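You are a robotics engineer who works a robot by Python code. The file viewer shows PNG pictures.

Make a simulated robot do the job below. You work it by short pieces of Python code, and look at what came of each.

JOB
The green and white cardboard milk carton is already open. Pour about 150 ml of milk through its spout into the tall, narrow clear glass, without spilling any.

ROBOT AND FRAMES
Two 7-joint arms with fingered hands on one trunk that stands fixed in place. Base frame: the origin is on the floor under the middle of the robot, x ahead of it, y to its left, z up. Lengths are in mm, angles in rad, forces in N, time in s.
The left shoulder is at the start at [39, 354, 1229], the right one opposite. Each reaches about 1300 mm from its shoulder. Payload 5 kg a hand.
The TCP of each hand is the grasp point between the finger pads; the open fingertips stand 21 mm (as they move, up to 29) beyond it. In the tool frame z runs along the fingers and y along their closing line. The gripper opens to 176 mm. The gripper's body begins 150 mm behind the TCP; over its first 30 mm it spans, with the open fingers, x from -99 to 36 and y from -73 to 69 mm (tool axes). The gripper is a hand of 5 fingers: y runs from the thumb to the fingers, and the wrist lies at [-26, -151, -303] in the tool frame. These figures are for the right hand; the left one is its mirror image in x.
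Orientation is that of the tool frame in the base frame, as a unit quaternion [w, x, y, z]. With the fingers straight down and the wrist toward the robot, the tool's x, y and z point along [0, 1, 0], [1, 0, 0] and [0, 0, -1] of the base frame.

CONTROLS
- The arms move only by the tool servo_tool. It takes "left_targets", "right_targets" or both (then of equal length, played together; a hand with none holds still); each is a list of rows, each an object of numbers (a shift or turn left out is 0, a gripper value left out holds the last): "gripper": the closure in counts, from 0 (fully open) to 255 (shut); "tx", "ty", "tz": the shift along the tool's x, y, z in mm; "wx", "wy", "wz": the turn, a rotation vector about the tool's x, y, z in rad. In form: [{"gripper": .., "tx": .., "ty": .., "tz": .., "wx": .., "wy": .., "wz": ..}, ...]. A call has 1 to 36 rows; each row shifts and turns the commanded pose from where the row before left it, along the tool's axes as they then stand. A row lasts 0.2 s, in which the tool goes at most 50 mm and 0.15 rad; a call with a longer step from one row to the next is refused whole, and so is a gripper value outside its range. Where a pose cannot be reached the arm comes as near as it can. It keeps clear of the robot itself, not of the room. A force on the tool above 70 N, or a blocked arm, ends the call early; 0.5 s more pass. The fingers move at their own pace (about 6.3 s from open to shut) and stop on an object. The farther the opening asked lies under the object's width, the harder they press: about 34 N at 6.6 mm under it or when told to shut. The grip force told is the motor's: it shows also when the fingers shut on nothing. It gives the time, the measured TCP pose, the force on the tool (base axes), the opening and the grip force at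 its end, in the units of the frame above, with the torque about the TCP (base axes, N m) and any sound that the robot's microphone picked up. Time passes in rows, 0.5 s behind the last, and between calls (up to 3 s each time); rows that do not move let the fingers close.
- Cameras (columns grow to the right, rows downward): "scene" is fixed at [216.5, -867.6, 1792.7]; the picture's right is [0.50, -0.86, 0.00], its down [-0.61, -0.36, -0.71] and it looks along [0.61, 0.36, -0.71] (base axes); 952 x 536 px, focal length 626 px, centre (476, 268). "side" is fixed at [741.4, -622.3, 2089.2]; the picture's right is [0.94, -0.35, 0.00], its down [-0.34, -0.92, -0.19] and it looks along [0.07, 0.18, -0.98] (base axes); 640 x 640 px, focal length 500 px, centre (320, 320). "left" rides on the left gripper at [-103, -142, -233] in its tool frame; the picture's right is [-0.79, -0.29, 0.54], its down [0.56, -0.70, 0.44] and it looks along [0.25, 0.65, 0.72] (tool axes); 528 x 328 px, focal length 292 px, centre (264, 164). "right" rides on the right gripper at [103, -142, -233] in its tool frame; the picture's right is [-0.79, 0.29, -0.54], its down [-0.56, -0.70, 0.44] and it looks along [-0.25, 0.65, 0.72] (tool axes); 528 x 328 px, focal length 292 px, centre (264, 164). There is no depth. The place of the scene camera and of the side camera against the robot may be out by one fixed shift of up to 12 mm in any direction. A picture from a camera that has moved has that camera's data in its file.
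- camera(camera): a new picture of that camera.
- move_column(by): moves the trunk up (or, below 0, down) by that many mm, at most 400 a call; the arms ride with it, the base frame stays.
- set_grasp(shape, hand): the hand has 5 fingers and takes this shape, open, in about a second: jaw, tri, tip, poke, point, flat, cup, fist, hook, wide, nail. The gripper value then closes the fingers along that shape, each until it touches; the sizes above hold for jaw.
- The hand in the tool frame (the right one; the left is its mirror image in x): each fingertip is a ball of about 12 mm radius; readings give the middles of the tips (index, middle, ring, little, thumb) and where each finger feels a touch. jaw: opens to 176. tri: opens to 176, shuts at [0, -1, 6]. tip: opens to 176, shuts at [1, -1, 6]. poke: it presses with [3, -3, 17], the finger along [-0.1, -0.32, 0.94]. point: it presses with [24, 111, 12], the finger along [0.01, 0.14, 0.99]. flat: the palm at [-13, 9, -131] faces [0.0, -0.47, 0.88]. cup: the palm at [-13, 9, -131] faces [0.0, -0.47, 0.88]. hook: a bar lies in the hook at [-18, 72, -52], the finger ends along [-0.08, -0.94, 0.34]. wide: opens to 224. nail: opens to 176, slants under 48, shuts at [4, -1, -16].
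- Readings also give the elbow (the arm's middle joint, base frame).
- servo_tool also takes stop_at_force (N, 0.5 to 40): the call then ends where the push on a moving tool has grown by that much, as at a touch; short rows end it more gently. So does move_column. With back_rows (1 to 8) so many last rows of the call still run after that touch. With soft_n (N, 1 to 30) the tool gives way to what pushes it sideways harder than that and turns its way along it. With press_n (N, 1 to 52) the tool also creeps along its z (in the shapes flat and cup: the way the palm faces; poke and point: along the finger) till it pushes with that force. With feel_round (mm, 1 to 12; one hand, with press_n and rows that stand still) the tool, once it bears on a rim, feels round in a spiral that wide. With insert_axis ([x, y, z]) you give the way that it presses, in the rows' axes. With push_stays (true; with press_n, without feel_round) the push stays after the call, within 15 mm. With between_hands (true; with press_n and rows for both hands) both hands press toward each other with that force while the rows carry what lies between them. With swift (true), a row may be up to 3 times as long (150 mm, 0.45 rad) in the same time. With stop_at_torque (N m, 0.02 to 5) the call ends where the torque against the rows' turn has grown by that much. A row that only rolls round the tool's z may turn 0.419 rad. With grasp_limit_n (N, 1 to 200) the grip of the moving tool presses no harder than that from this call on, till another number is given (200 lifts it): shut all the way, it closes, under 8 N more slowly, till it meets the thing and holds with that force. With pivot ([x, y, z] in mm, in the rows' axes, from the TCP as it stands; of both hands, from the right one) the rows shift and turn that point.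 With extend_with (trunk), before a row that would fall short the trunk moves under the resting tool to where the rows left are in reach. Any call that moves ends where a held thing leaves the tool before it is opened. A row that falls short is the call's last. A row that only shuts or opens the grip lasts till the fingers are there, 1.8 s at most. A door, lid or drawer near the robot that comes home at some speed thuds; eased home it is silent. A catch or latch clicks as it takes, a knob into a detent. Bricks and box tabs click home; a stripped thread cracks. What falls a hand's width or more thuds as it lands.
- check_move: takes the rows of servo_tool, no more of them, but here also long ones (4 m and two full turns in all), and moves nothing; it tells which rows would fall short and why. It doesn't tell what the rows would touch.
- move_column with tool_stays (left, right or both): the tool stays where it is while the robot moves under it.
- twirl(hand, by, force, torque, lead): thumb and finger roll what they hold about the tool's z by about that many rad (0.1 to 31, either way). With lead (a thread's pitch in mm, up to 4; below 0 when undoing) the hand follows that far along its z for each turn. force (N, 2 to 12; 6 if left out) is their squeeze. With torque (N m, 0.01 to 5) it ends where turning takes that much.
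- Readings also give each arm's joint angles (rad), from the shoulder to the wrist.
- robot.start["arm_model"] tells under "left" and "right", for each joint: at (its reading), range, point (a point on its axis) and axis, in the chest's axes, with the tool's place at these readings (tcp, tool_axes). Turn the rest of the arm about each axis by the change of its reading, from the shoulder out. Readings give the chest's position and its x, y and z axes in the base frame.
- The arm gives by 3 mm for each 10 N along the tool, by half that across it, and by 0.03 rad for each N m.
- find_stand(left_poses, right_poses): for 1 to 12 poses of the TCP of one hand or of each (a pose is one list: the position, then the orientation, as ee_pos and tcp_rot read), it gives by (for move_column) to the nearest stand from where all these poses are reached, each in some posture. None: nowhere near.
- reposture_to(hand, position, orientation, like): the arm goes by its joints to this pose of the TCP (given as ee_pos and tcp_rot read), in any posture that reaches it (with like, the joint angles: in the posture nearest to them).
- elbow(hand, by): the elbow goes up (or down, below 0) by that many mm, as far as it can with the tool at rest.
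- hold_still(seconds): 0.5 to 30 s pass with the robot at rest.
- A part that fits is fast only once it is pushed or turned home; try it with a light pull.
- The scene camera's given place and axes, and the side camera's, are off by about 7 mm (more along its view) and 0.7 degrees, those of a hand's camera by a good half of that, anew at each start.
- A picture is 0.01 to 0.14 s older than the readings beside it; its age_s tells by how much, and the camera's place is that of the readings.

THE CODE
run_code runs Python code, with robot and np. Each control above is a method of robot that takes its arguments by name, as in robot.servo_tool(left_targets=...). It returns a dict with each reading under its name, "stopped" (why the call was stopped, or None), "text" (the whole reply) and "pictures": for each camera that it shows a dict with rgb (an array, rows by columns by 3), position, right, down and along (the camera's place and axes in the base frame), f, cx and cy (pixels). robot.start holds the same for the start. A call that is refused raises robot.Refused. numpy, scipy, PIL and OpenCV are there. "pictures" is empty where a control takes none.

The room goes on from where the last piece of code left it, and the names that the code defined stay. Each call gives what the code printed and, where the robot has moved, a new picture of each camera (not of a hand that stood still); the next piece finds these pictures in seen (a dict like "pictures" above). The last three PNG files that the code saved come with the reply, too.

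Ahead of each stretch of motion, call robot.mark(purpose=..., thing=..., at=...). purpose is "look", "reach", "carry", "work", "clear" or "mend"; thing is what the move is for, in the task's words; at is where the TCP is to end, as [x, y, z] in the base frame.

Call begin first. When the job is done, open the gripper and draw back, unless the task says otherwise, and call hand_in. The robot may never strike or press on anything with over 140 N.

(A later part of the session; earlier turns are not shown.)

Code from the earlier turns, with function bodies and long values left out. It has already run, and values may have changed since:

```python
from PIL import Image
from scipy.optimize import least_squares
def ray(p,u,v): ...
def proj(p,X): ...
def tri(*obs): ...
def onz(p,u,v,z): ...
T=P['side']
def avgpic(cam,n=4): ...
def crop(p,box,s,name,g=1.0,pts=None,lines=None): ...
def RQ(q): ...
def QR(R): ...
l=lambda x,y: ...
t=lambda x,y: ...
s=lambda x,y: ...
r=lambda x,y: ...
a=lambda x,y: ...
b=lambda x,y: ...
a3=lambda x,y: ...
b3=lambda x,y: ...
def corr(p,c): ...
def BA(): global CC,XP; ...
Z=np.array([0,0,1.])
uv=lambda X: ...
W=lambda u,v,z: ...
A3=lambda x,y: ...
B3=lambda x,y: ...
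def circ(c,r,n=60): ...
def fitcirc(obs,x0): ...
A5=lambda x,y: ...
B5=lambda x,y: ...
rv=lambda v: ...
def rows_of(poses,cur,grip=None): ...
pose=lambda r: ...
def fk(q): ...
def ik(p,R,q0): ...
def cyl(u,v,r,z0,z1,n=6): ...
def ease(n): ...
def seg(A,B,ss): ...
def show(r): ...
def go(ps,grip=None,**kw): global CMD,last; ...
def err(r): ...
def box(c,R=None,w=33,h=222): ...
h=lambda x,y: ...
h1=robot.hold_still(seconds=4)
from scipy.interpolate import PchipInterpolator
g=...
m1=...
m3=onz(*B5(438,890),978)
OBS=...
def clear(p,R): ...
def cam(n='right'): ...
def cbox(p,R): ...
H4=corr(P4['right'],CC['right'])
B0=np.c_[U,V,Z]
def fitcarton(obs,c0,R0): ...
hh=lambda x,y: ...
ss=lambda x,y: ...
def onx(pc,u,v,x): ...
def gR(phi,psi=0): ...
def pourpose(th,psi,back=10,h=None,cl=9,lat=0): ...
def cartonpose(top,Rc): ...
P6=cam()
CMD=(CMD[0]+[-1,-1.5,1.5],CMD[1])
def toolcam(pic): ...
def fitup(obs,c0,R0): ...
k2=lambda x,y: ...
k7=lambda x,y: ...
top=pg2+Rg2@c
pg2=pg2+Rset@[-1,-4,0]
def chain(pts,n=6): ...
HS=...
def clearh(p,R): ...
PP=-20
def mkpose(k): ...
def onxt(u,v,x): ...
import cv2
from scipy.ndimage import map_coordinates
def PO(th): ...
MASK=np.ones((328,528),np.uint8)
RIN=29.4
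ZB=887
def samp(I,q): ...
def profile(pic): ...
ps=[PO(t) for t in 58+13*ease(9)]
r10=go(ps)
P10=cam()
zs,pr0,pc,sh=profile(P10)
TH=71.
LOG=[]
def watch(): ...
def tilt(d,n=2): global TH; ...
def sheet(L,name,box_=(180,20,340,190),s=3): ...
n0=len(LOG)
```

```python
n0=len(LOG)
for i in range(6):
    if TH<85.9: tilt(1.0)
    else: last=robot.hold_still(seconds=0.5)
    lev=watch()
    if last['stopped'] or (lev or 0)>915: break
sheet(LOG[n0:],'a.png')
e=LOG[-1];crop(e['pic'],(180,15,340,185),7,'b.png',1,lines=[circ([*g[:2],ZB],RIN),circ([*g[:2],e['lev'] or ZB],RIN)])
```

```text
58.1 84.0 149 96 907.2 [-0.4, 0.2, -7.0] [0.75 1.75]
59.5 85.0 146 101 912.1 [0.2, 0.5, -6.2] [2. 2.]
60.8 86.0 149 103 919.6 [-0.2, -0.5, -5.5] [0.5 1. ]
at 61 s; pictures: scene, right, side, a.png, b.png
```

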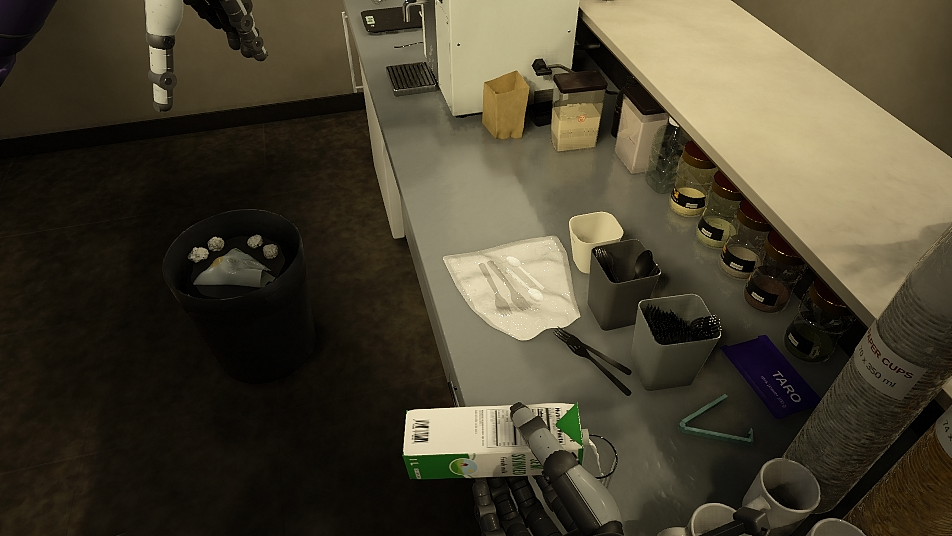

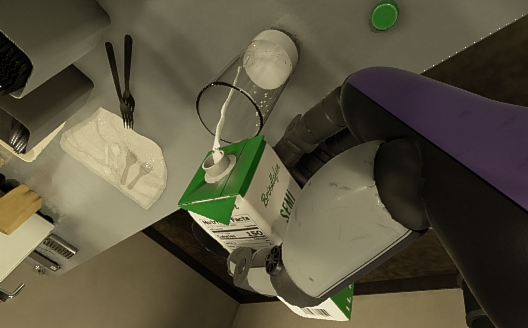

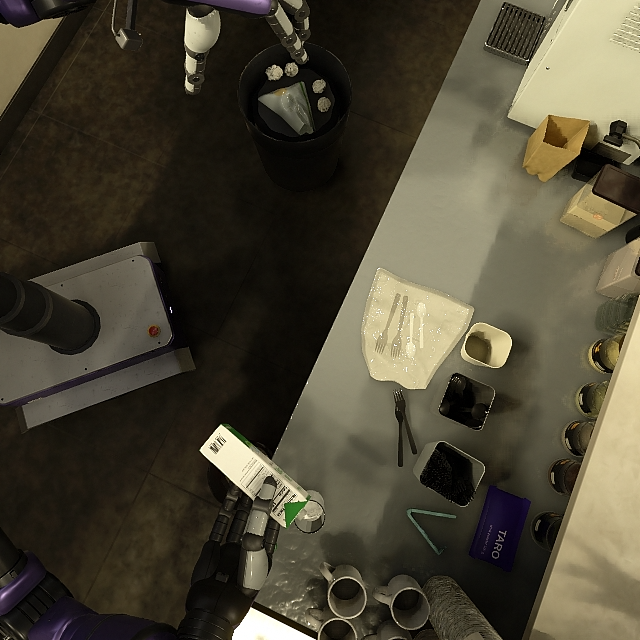

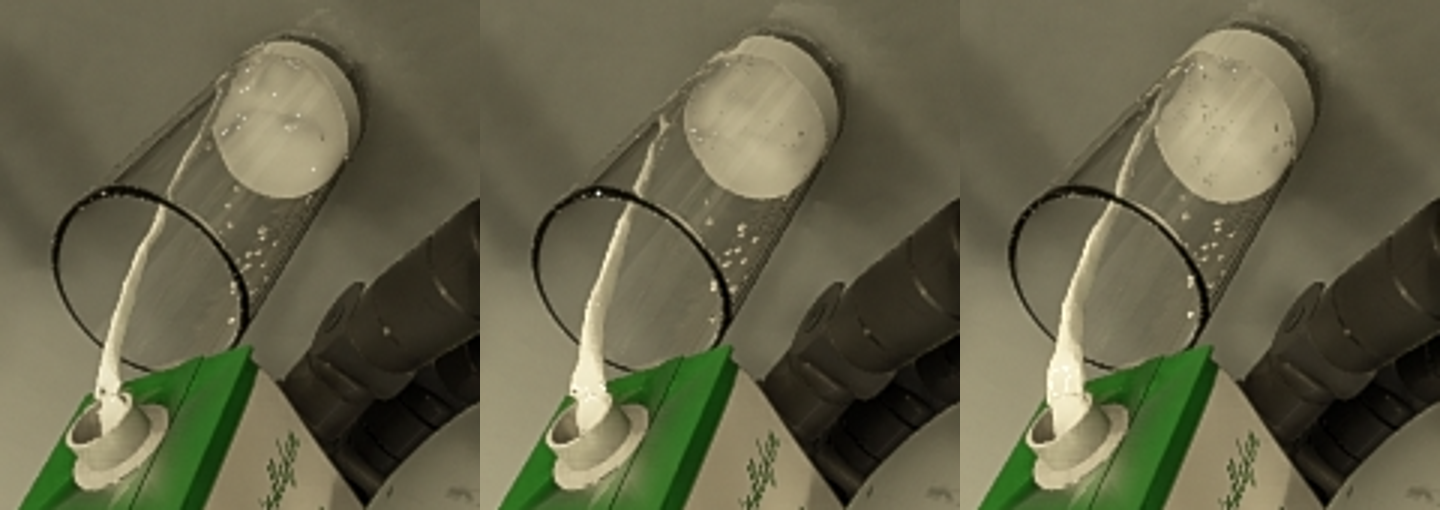

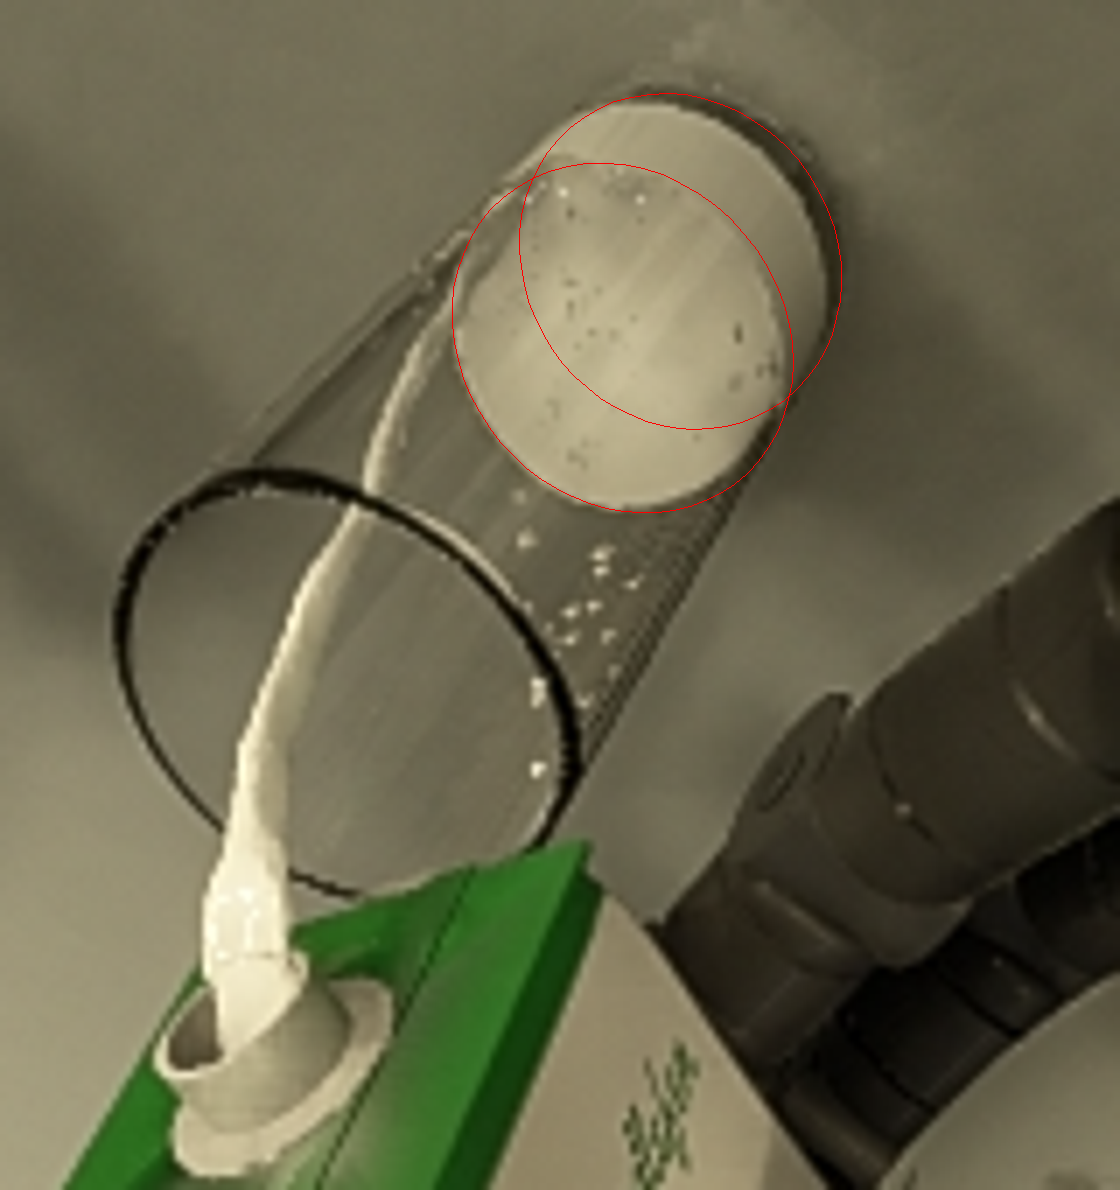

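```python
n0=len(LOG);TARGET=948
for i in range(25):
    lev=watch() or 999
    if lev>=TARGET-3.0: break
    if lev<TARGET-6 and TH<87.4 or (i>6 and i%3==0 and TH<89): tilt(0.5,1)
    else: last=robot.hold_still(seconds=0.5)
go([PO(t) for t in(TH-3,TH-7,77,75.5)]);TH=75.5
last=h2=robot.hold_still(seconds=4);show(h2)
watch()
sheet(LOG[n0:][-9:],'a.png')
e=LOG[-1];crop(e['pic'],(180,15,340,185),7,'b.png',1,lines=[circ([*g[:2],890.5],RIN),circ([*g[:2],e['lev'] or ZB],RIN)])
```

```text
60.8 86.0 140 100 939.3 [-0.2, -0.5, -5.5] [0.5 1. ]
66.0 86.5 141 102 941.6 [-0.6, 0.2, -4.9] [0.75 2.5 ]
67.3 87.0 137 101 952.2 [0.1, -0.9, -6.2] [0.75 2.  ]
{'stopped': None, 'clock': 73.4, 'right_ee_pos': [608.7, -710.3, 1062.1], 'right_tcp_rot': [-0.608, 0.727, -0.15, 0.283], 'right_force': [-0.4, 0.6, -5.8], 'right_mean force': [0.11, 0.02, -5.61], 'right_torque': [-0.27, -0.17, 0.03], 'right_width': 59.9, 'right_gripper_force': 34.7, 'right_shape': 'jaw', 'right_fingertips': [[10.2, 44.3, 6.9], [-19.7, 43.6, 6.5], [-48.5, 44.2, -0.3], [-74.0, 39.6, -20.8], [-0.2, -43.5, 5.4]], 'right_touch': [[9.5, 34.0, 6.6], [-20.5, 35.4, 7.0], [-48.0, 34.6, -0.7], None, [-0.4, -32.1, 4.5]], 'right_joint angles': [-0.038, 0.93, 0.838, 1.838, 1.665, -1.703, 2.107], 'right_elbow': [29.3, -768.0, 953.6], 'trunk travel left (down, up)': [-389.0, 412.0], 'chest position': [37.2, 0.4, 1230.1], 'chest axes': [[0.9959, 0.0, -0.0907], [0.0, 1.0, 0.0004], [0.0907, -0.0004, 0.9959]]}
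73.4 75.5 139 105 949.7 [-0.4, 0.6, -5.8] [0.5 1.5]
at 73 s; pictures: scene, right, side, a.png, b.png
```

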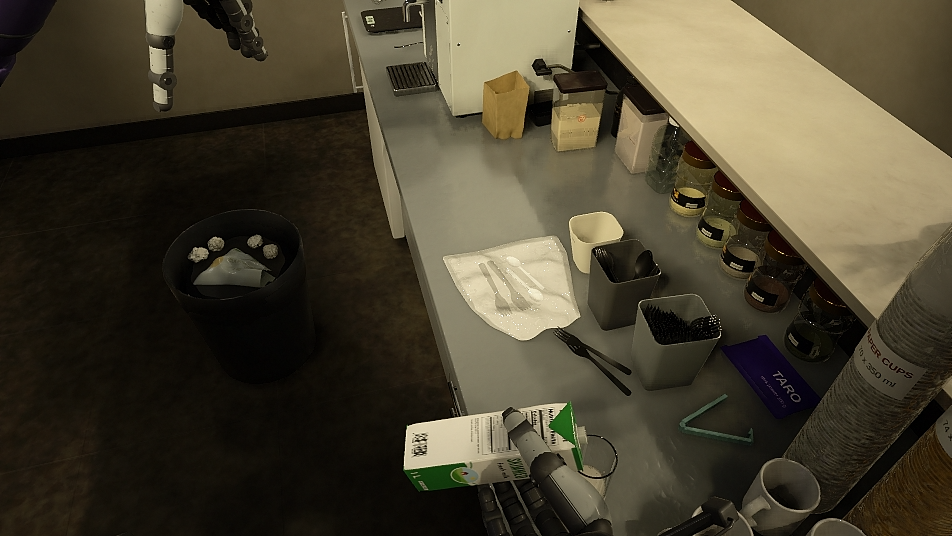

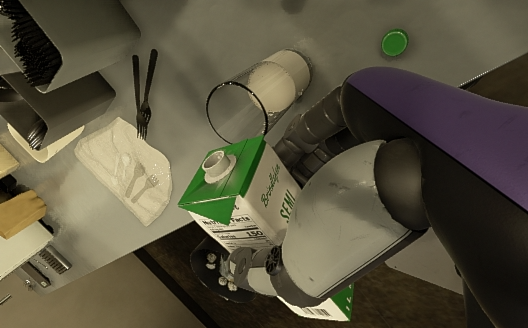

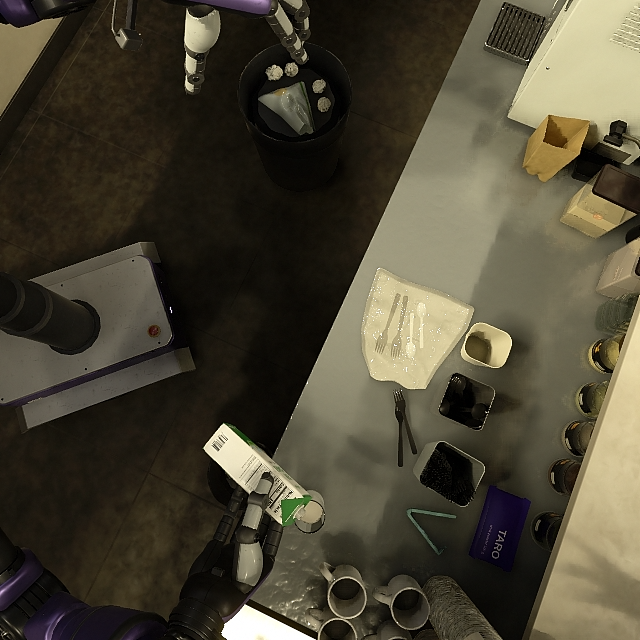

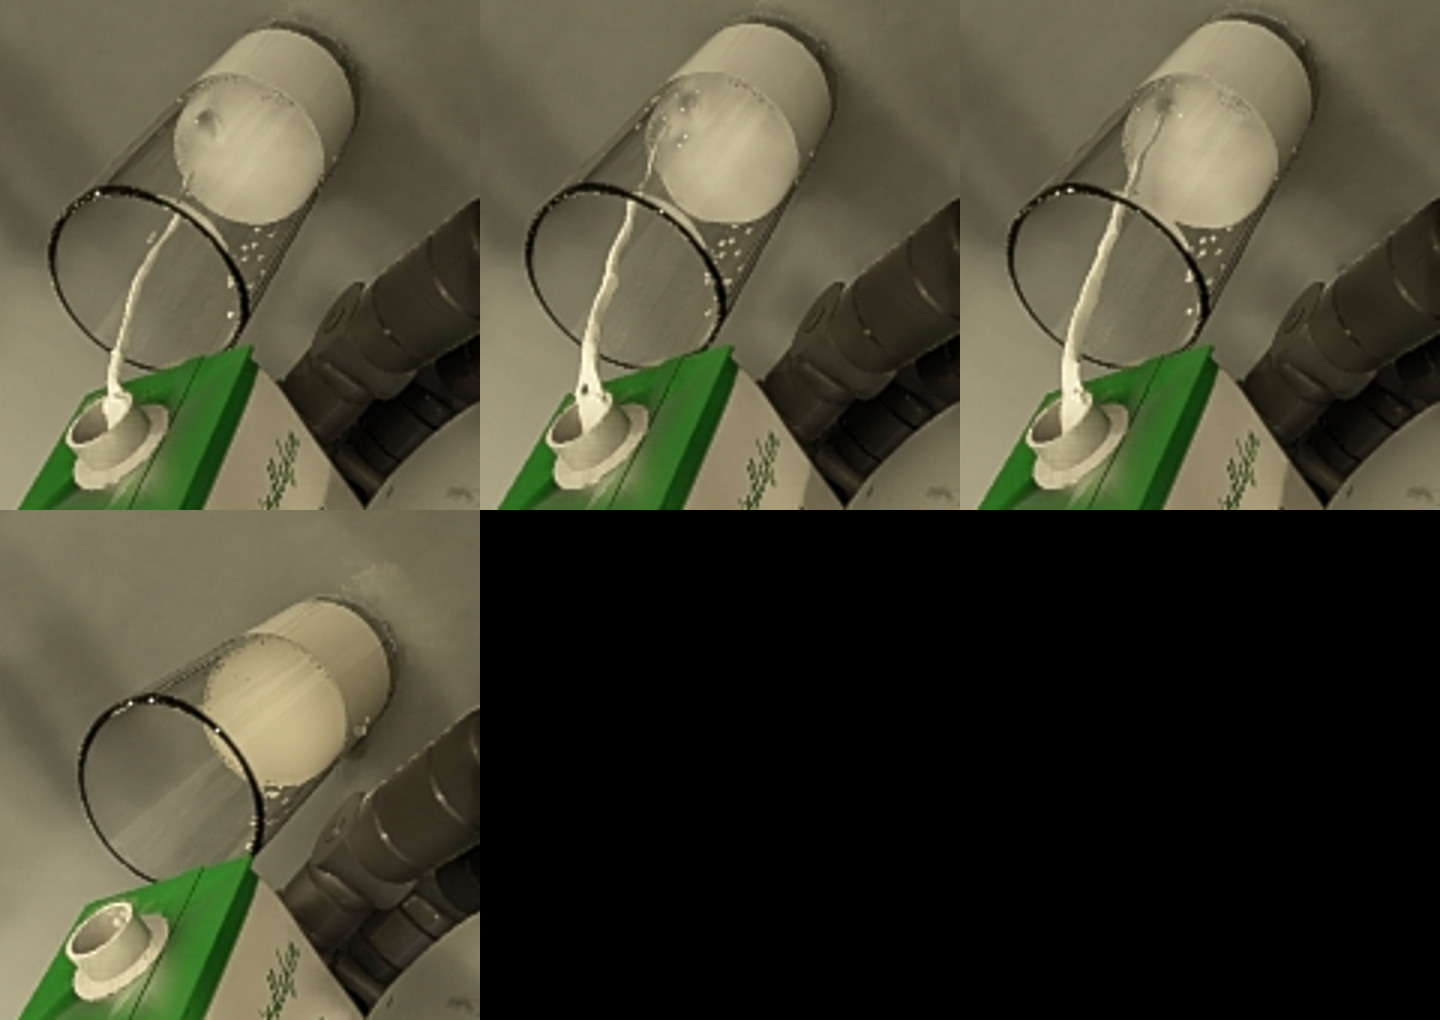

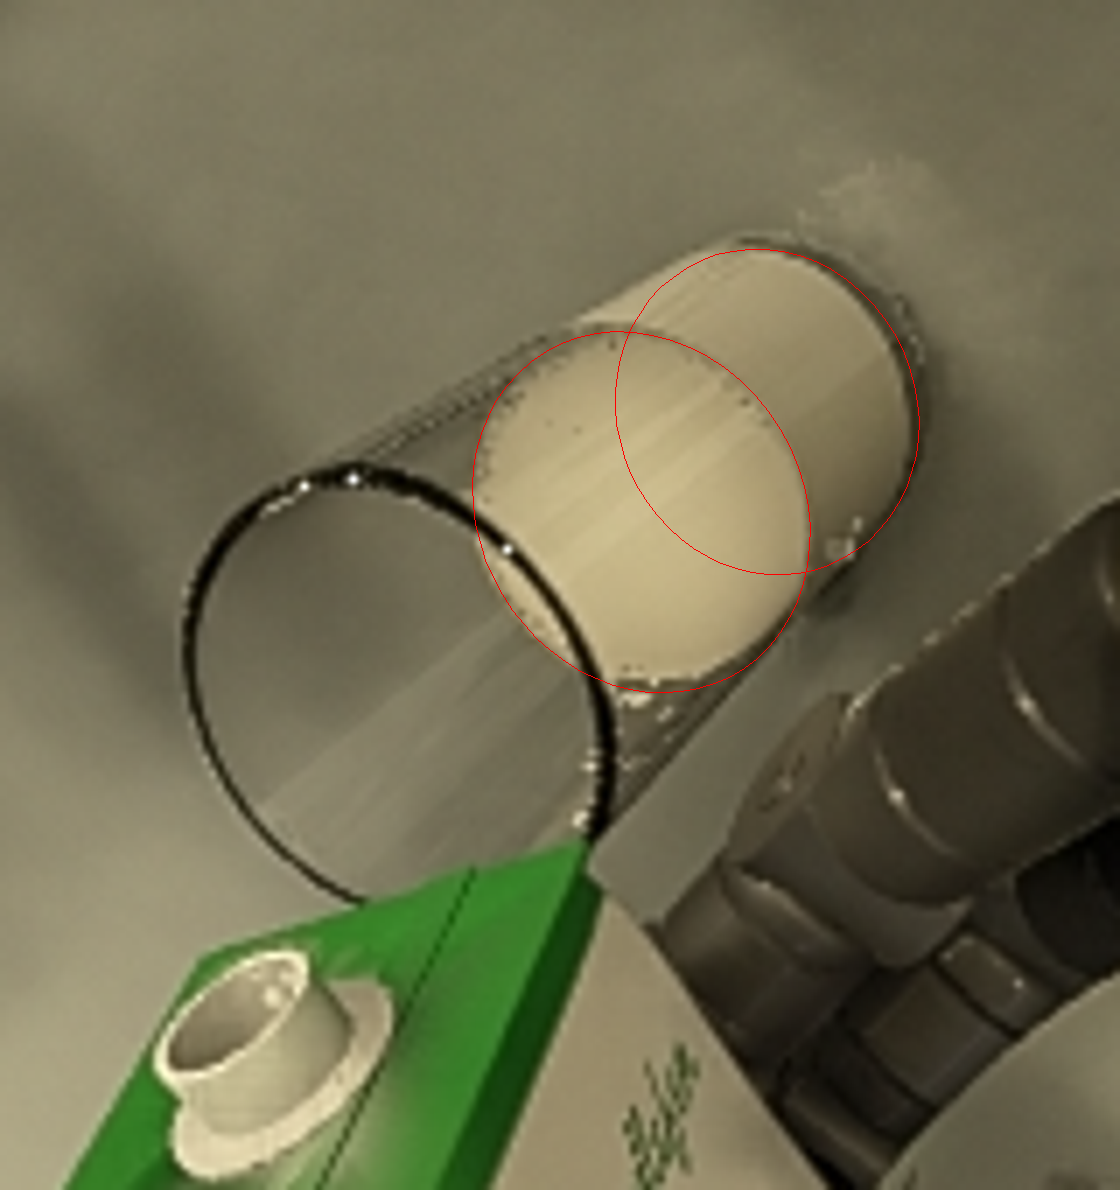

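```python
h3=robot.hold_still(seconds=8);print(h3['right_mean force'],h3['left_mean force'],h2['left_mean force'],h1['left_mean force'])
e=LOG[-1];pc=e['pic'];k=lambda x,y:(180+x/7,15+y/7)
rim=[k(187,640),k(210,555),k(260,500),k(350,474),k(450,505),k(540,580),k(595,680),k(606,760),k(340,895),k(270,848),k(215,765)]
topm=[k(476,470),k(508,385),k(570,335),k(640,330),k(720,365),k(785,440),k(808,530),k(785,615),k(725,668),k(660,682),k(555,650),k(505,590)]
bot=[k(750,247),k(800,255),k(850,288),k(890,345),k(912,420),k(900,485)]
def f(x):
    d=lambda pts,z,r_:[np.linalg.norm(onz(pc,u,v,z)[:2]-x[:2])-r_ for u,v in pts]
    return d(rim,g[2],x[2])+d(topm,x[3],x[4])+d(bot,x[5],x[6])
o=least_squares(f,[g[0],g[1],31.3,950,29,891,29]);x=o.x;print(x,np.abs(o.fun).max(),'ml',np.pi*(x[3]-x[5])*(x[4]**2+x[4]*x[6]+x[6]**2)/3e3)
crop(corr(cam('side'),CC['side']),(280,480,340,545),16,'a.png',.8,lines=[circ(g[:3],31.3),circ([*g[:2],x[3]],x[4])])
crop(corr(cam('scene'),CC['scene']),(560,425,630,530),11,'b.png',.8,lines=[circ(g[:3],31.3),circ([*g[:2],x[3]],x[4])])
```

```text
[0.01, 0.0, -5.4] [-0.06, 0.07, 0.06] [0.02, -0.01, -0.07] [-0.16, 0.06, -0.13]
[ 652.71 -797.63   31.09  948.3    29.01  893.92   29.84] 0.7338646241891418 ml 147.9595831961029
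at 81 s; pictures: scene, side, a.png, b.png
```

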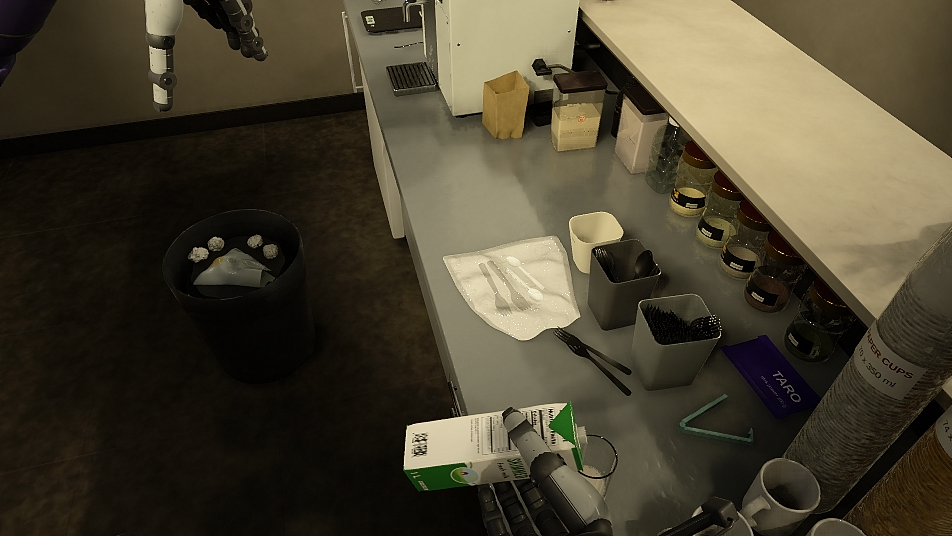

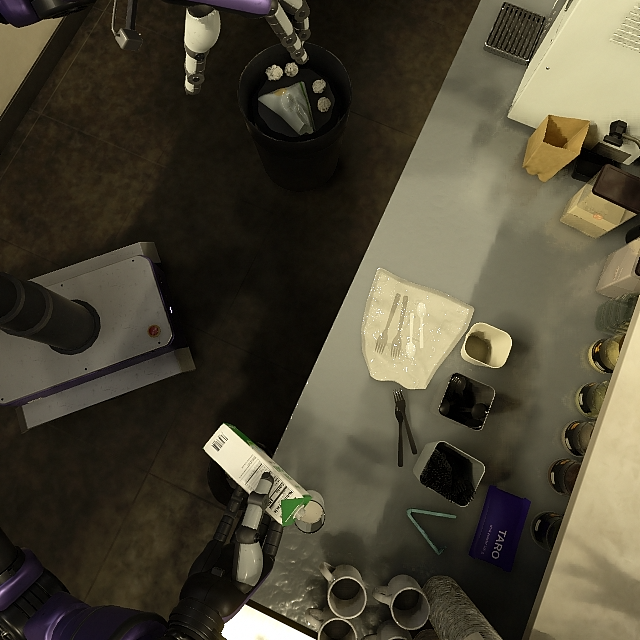

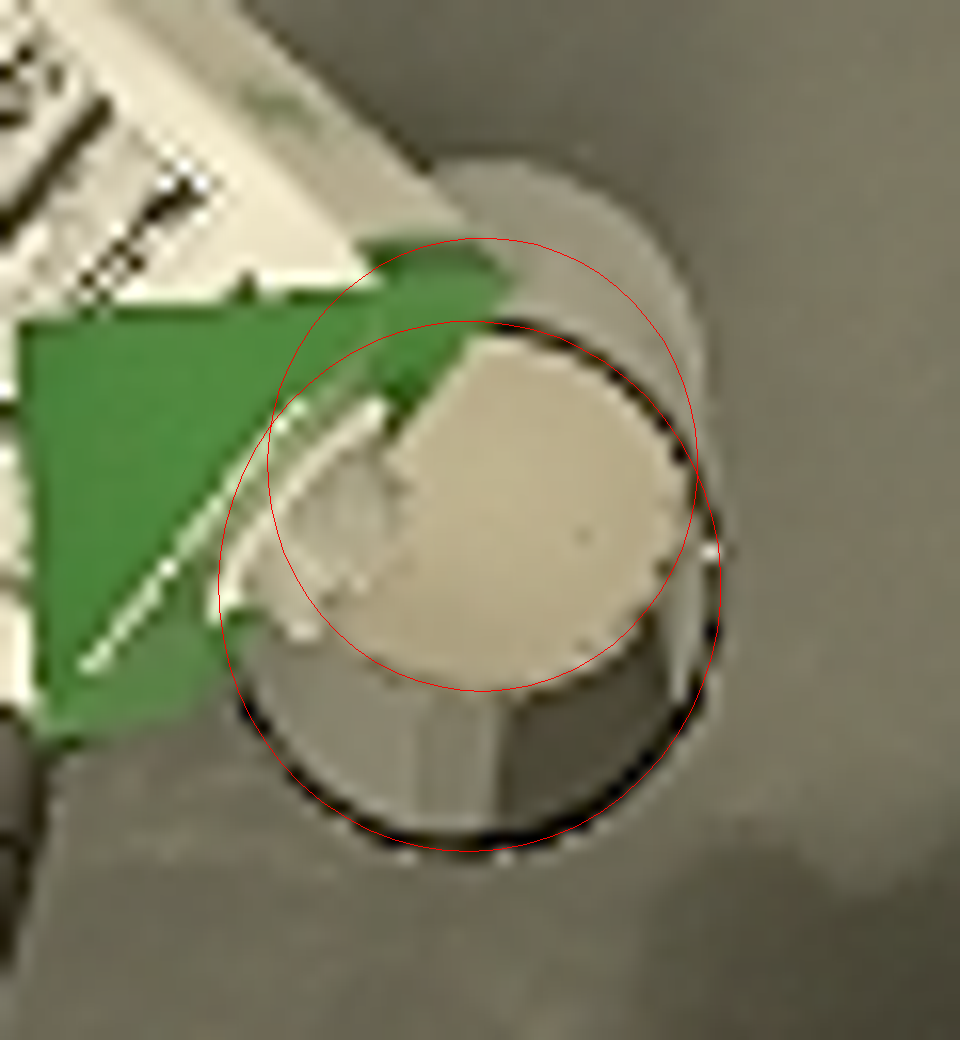

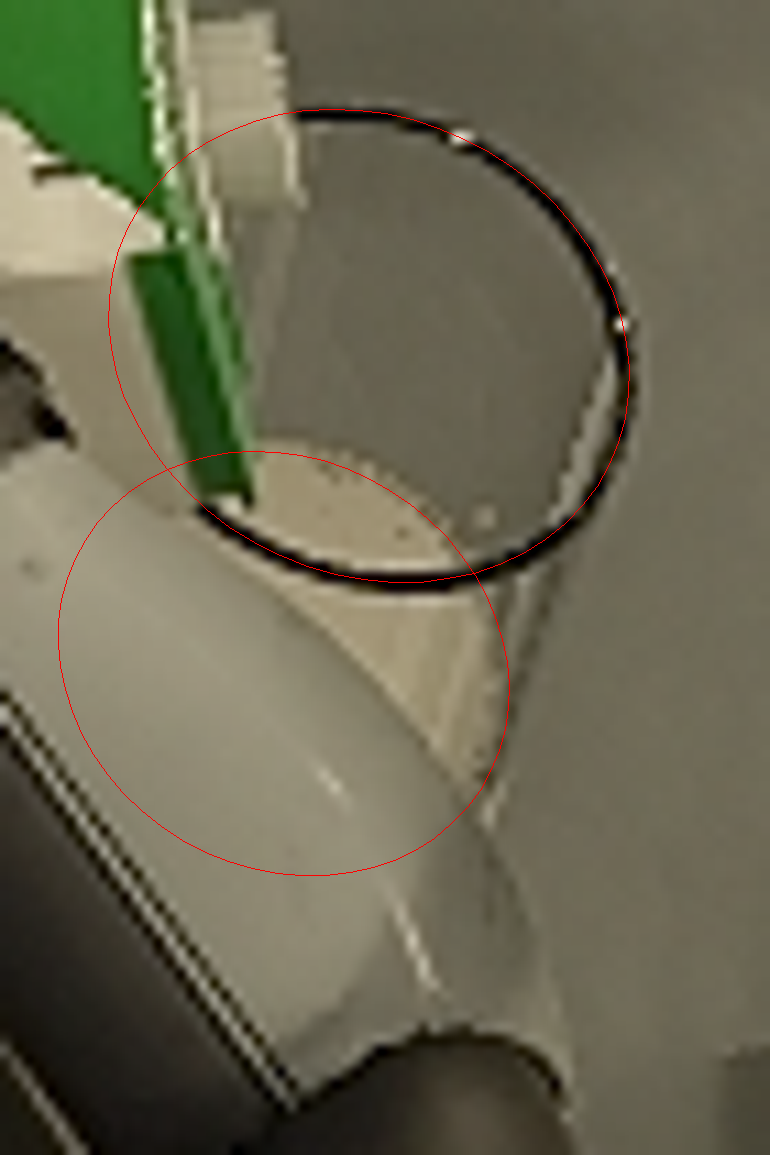

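```python
H6=corr(P6,CC['right']);k6=lambda x,y:(H6,100+x/5,100+y/5);k4=lambda x,y:(H4,170+x/8,100+y/8)
m1b,e=fitcirc([B5(393,690),B5(485,587),B5(581,690),B5(487,790),k6(555,70),k6(640,3),k6(770,85),k6(810,180),k6(730,269),k6(610,205),k4(628,440),k4(650,340),k4(730,297),k4(825,360),k4(665,600)],[670,-980,980,40]);print(uv(m1b[:3]),m1b[3],e)
m2,e=fitcirc([A3(1023,895),A3(1085,837),A3(1198,940),A3(1135,1000),B5(705,742),B5(797,642),B5(897,745),B5(803,846)],[780,-1040,985,42]);print('mug2',uv(m2[:3]),m2[3],e)
hd2=onz(*B5(650,668),960);print(uv(hd2))
OBS.update(mug1=(m1,41,978),mug3=(m3,41,978),mug2=(m2,41,978),hd2=(hd2,20,970),mug4=(W(100,-215,0),42,978),holder=(W(102,168,0),74,1045),stack=(W(188,-98,0),48,1500),stack2=(W(188,-215,0),48,1500))
HS=np.r_[HS,np.linspace([-101,22,-112,1],[-99,-45,-170,1],8)]
HSc=HS.copy();HSo=HS.copy();HSo[:,1]+=np.sign(HS[:,1])*np.clip((HS[:,2]+120)/110,0,1)*13
res=[]
for u_ in range(-30,31,5):
  for v_ in range(0,36,5):
    if np.hypot(u_,v_)>33: continue
    for y_ in range(-20,16,5):
        p_,R_=cartonpose(W(u_,v_,top[2]),rv(Z*np.radians(y_))@B0);m=[]
        for HS in(HSc,HSo): m.append(min(clearh(p_,R_).values()))
        res.append((min(m),u_,v_,y_))
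HS=HSc;print(sorted(res,reverse=True)[:15],[r_ for r_ in res if r_[1:]==(0,0,0)],top,pg2)
```

```text
[ -20.79 -134.15  974.28] 38.21439818240132 2.6815836174538816
mug2 [ 105.5  -114.84  977.18] 38.58068394345074 1.0190597034017301
[  42.87 -112.04  960.  ]
[(10, -10, 30, 15), (9, -5, 30, 10), (9, -10, 30, 10), (9, -10, 25, 15), (9, -15, 25, 15), (9, -20, 25, 15), (8, 10, 30, 0), (8, 5, 30, 5), (8, 0, 30, 10), (8, 0, 30, 5), (8, -5, 30, 15), (8, -5, 25, 10), (8, -10, 25, 10), (8, -15, 25, 10), (8, -15, 20, 15)] [(0, 0, 0, 0)] [ 536.99 -917.65 1100.44] [ 540.26 -915.99 1030.5 ]
at 81 s; pictures: none, as the robot has not moved
```

```python
YF=3;topF=W(5,28,top[2]);RF=rv(Z*np.radians(YF))@B0
pF,RgF=cartonpose(topF,RF);f_=uv(pF);s0=uv(CMD[0]);print(s0,f_)
K=np.array([[*s0,TH,PP],[-248,52,1095,58,PP],[-205,88,1140,26,-15],[-115,92,1150,4,-7],[-25,50,1125,0,1],[f_[0],f_[1],f_[2]+50,0,YF],[f_[0],f_[1],f_[2]+9,0,YF]])
sp=PchipInterpolator([0,.16,.38,.58,.76,.89,1],K)
path=[mkpose(k) for k in sp(ease(32))]
cl=[(min(clear(*q_).items(),key=lambda t:t[1]),min(clearh(*q_).items(),key=lambda t:t[1])) for q_ in path];print(cl)
ck=robot.check_move(right_targets=rows_of(path,CMD))['text'];print(ck)
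assert ck.startswith('every row') and all(a_[1]>=9 or a_[0]=='counter' for a_,b_ in cl) and min(b_[1] for a_,b_ in cl)>=8
robot.mark(purpose='carry',thing='milk carton',at=pF.tolist())
r11=go(path);show(r11);err(r11)
if not r11['stopped']:
    r12=go(seg(CMD,(pF-Z*3,RgF),np.arange(1,7)/6),stop_at_force=4.5);show(r12);err(r12)
```

```text
[-234.93   37.01 1060.41] [   4.74   31.66 1030.5 ]
[(('glass', 12), ('glass', 8)), (('glass', 15), ('glass', 9)), (('glass', 20), ('glass', 10)), (('glass', 26), ('glass', 10)), (('glass', 34), ('glass', 10)), (('glass', 43), ('glass', 9)), (('glass', 53), ('glass', 9)), (('glass', 62), ('glass', 12)), (('glass', 72), ('glass', 21)), (('glass', 79), ('glass', 26)), (('glass', 81), ('glass', 33)), (('glass', 78), ('glass', 32)), (('glass', 68), ('glass', 36)), (('glass', 53), ('glass', 31)), (('glass', 34), ('glass', 33)), (('glass', 22), ('glass', 38)), (('glass', 25), ('glass', 47)), (('glass', 27), ('glass', 61)), (('glass', 23), ('glass', 76)), (('glass', 30), ('glass', 93)), (('glass', 46), ('holder', 85)), (('holder', 54), ('holder', 79)), (('holder', 51), ('holder', 72)), (('holder', 50), ('stack', 64)), (('counter', 50), ('mug2', 53)), (('counter', 39), ('mug2', 43)), (('counter', 29), ('mug2', 34)), (('counter', 20), ('mug2', 28)), (('counter', 13), ('mug2', 22)), (('counter', 8), ('mug2', 19)), (('counter', 5), ('mug2', 17)), (('counter', 4), ('mug2', 16))]
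every row is in reach
right fingertips at the last pose, as now bent (base frame): [[833.0, -883.0, 1046.0], [826.0, -893.0, 1019.0], [817.0, -907.0, 996.0], [796.0, -928.0, 980.0], [759.0, -837.0, 1038.0]]
{'stopped': None, 'clock': 88.3, 'right_ee_pos': [791.0, -864.0, 1039.5], 'right_tcp_rot': [-0.252, 0.743, 0.379, 0.491], 'right_force': [0.6, -0.2, -5.9], 'right_torque': [0.05, -0.01, 0.0], 'right_width': 59.6, 'right_gripper_force': 33.9, 'right_shape': 'jaw', 'right_fingertips': [[9.8, 43.5, 6.7], [-19.7, 43.6, 6.5], [-47.8, 44.5, 0.1], [-74.0, 39.6, -20.8], [-0.2, -43.5, 5.4]], 'right_touch': [[9.5, 33.7, 6.3], [-19.7, 33.4, 7.3], [-48.4, 33.6, 0.6], None, [-0.1, -31.6, 4.9]], 'right_joint angles': [0.267, 0.976, 0.497, 1.346, 1.627, -1.051, 0.501], 'right_elbow': [122.7, -776.2, 977.7], "right joints allow a turn about the tool's z of": [1.92, -1.222], 'trunk travel left (down, up)': [-389.0, 412.0], 'chest position': [37.5, 0.3, 1230.0], 'chest axes': [[0.9959, 0.0001, -0.091], [0.0, 1.0, 0.0005], [0.091, -0.0005, 0.9959]]}
err [0.06 2.86 0.  ] [0.06 0.12 0.14]
{'stopped': "stopped in row 6 (right hand): the force on the tool changed by as much as was asked; the commanded pose now lies on the row's line, as far along as the tool got", 'clock': 90.2, 'right_ee_pos': [791.1, -865.6, 1031.3], 'right_tcp_rot': [-0.25, 0.742, 0.38, 0.492], 'right_force': [0.3, -0.1, -3.0], 'right_torque': [-0.03, -0.05, 0.01], 'right_width': 59.6, 'right_gripper_force': 34.7, 'right_shape': 'jaw', 'right_fingertips': [[9.8, 43.5, 6.7], [-19.7, 43.6, 6.5], [-47.8, 44.5, 0.1], [-74.0, 39.6, -20.8], [-0.2, -43.5, 5.4]], 'right_touch': [[10.0, 33.6, 7.1], [-19.7, 34.8, 7.1], [-47.7, 33.9, 0.8], None, [-0.7, -32.5, 4.5]], 'right_joint angles': [0.262, 0.965, 0.501, 1.342, 1.625, -1.047,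 0.485], 'right_elbow': [121.3, -772.6, 970.8], "right joints allow a turn about the tool's z of": [1.92, -1.222], 'trunk travel left (down, up)': [-389.0, 412.0], 'chest position': [37.2, 0.5, 1230.0], 'chest axes': [[0.9959, 0.0, -0.0907], [0.0, 1.0, 0.0003], [0.0907, -0.0003, 0.9959]], 'stopped in row 6 (right hand)': "the force on the tool changed by as much as was asked; the commanded pose now lies on the row's line, as far along as the tool got"}
err [0.16 1.26 3.8 ] [-0.09 -0.14  0.13]
at 90 s; pictures: scene, right, side
```

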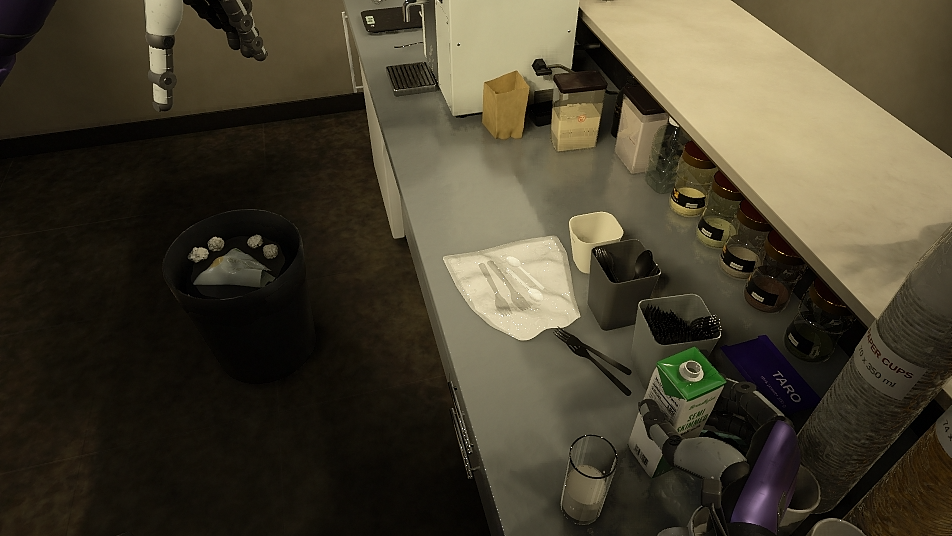

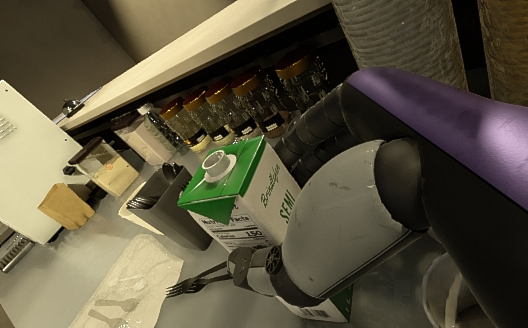

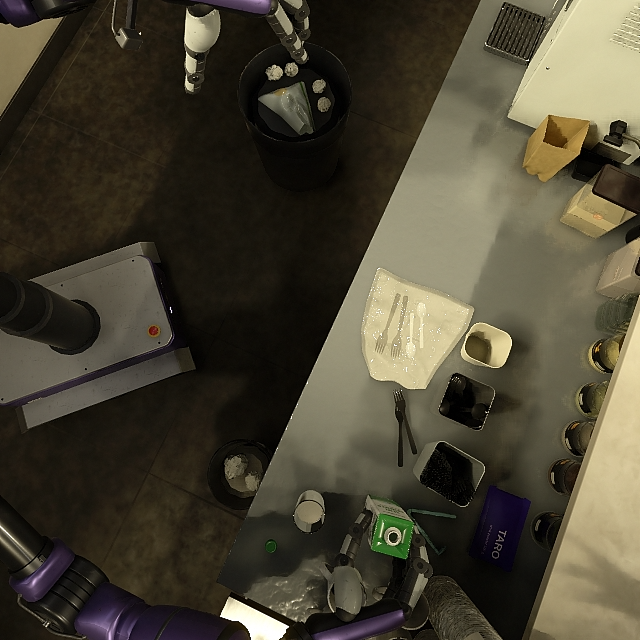

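```python
CMD=(CMD[0]+Z*2.5,CMD[1]);s0=uv(CMD[0])
K=np.array([[*s0,23,YF],[6,-30,1085,25,YF],[-25,-70,1160,32,YF],[-300,-40,1240,55,8]])
sp=PchipInterpolator([0,.25,.48,1],K)
path=[CMD]+[(W(*k[:3]),gR(k[3],k[4])) for k in sp(ease(16))]
print([min(clearh(*q_).values()) for q_ in path])
ck=robot.check_move(right_targets=rows_of(path,CMD))['text'];assert ck.startswith('every row'),ck
robot.mark(purpose='clear',thing='milk carton',at=path[-1][0].tolist())
r13=go(path,grip=[126]*7+list(np.linspace(120,55,10)));show(r13)
SF=corr(cam('scene'),CC['scene']);TF=corr(cam('side'),CC['side'])
crop(SF,(500,330,860,536),4,'a.png',.7,lines=[circ([*g[:2],949],29.2),circ([*g[:2],893],29.2)])
im=Image.new('RGB',(1500,720))
for i,pp in enumerate((T,TF)):
    crop(pp,(210,400,460,640),3,'b.png',.7);im.paste(Image.open('b.png'),(750*i,0))
im.save('b.png')
```

```text
[7, 8, 8, 12, 22, 37, 43, 58, 77, 104, 141, 155, 160, 169, 180, 189, 192]
{'stopped': None, 'clock': 95.1, 'right_ee_pos': [510.1, -728.7, 1241.3], 'right_tcp_rot': [-0.143, 0.832, 0.468, 0.262], 'right_force': [0.6, -0.3, 0.0], 'right_torque': [0.05, 0.06, 0.15], 'right_width': 138.1, 'right_gripper_force': 0.1, 'right_shape': 'jaw', 'right_fingertips': [[10.2, 81.2, 7.3], [-18.6, 81.4, 6.3], [-47.4, 81.9, 1.1], [-75.1, 83.4, -25.4], [0.1, -83.0, 5.3]], 'right_joint angles': [0.065, 1.166, 1.093, 2.039, 1.491, -1.82, 0.911], 'right_elbow': [55.2, -826.1, 1059.3], "right joints allow a turn about the tool's z of": [0.873, -2.269], 'trunk travel left (down, up)': [-389.0, 412.0], 'chest position': [37.1, 0.4, 1229.6], 'chest axes': [[0.9959, 0.0, -0.0908], [0.0, 1.0, 0.0003], [0.0908, -0.0003, 0.9959]]}
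at 95 s; pictures: scene, right, side, a.png, b.png
```

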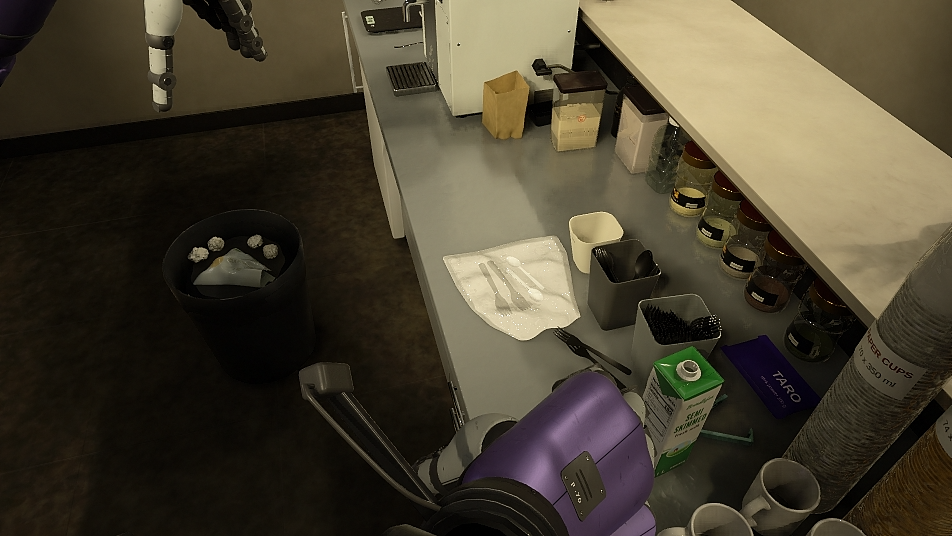

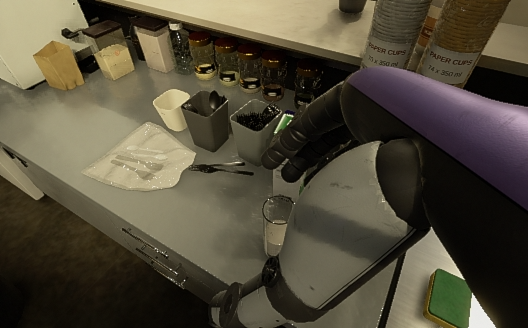

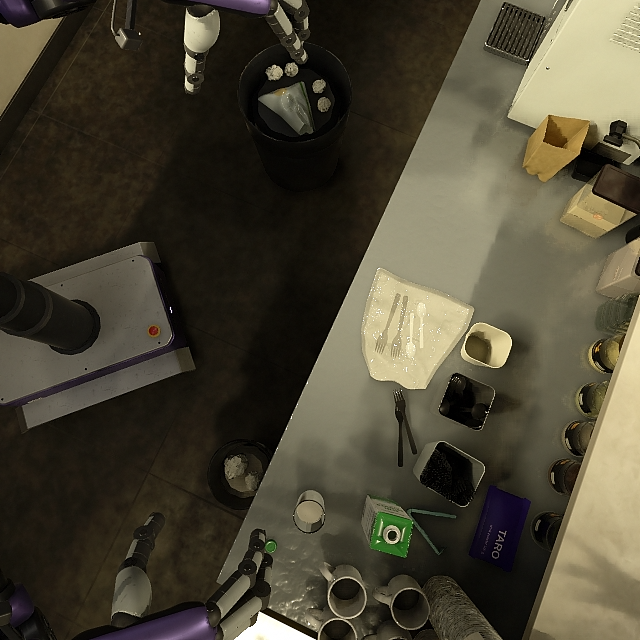

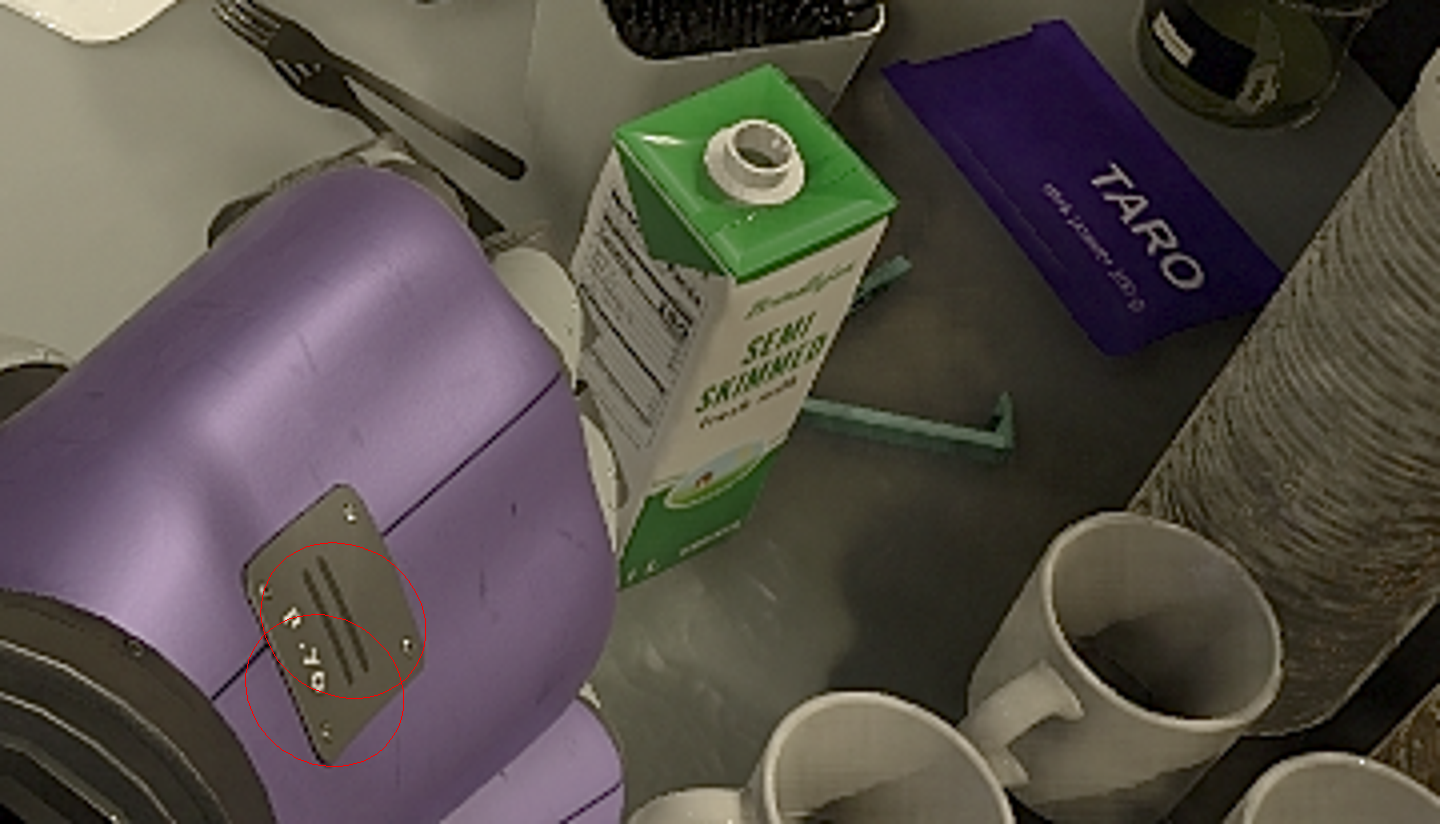

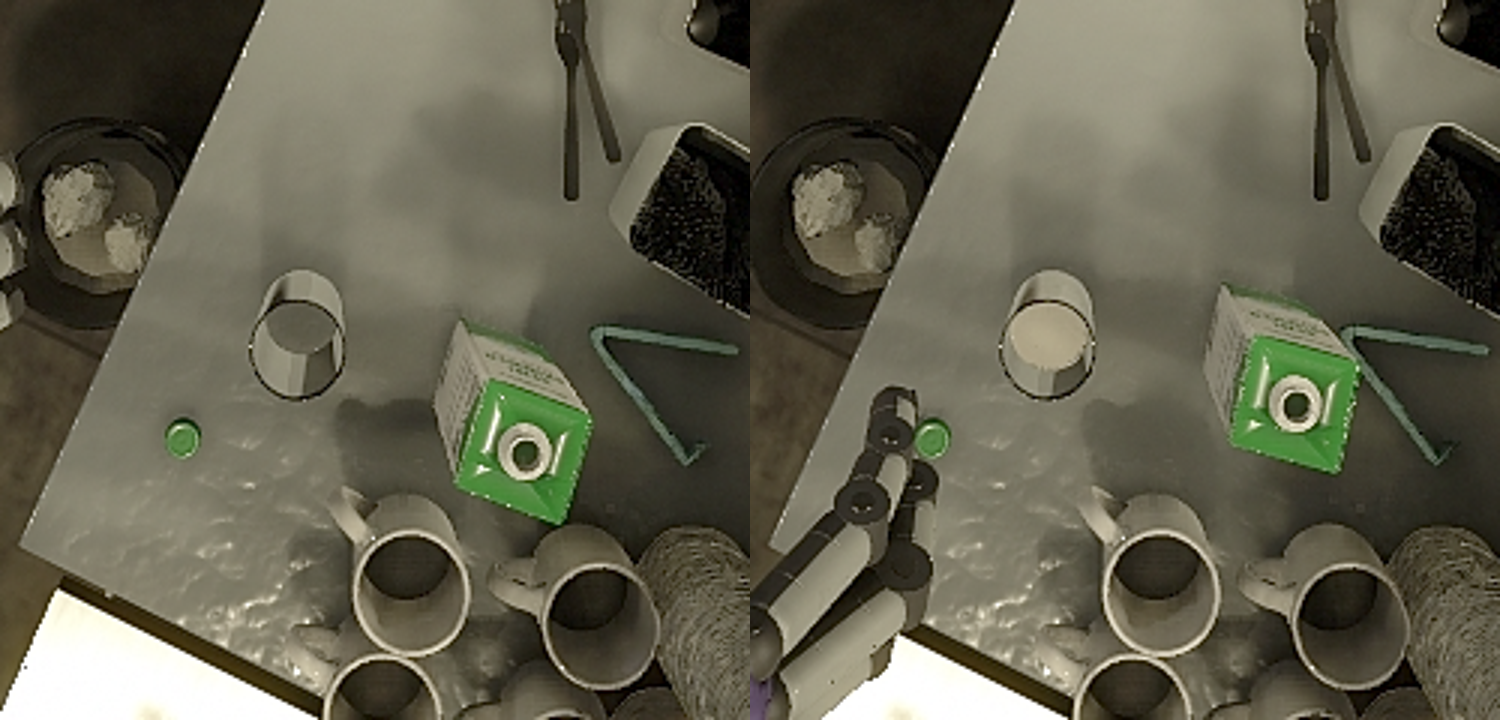

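Request:
hand_in()

```text
Handed in.
```

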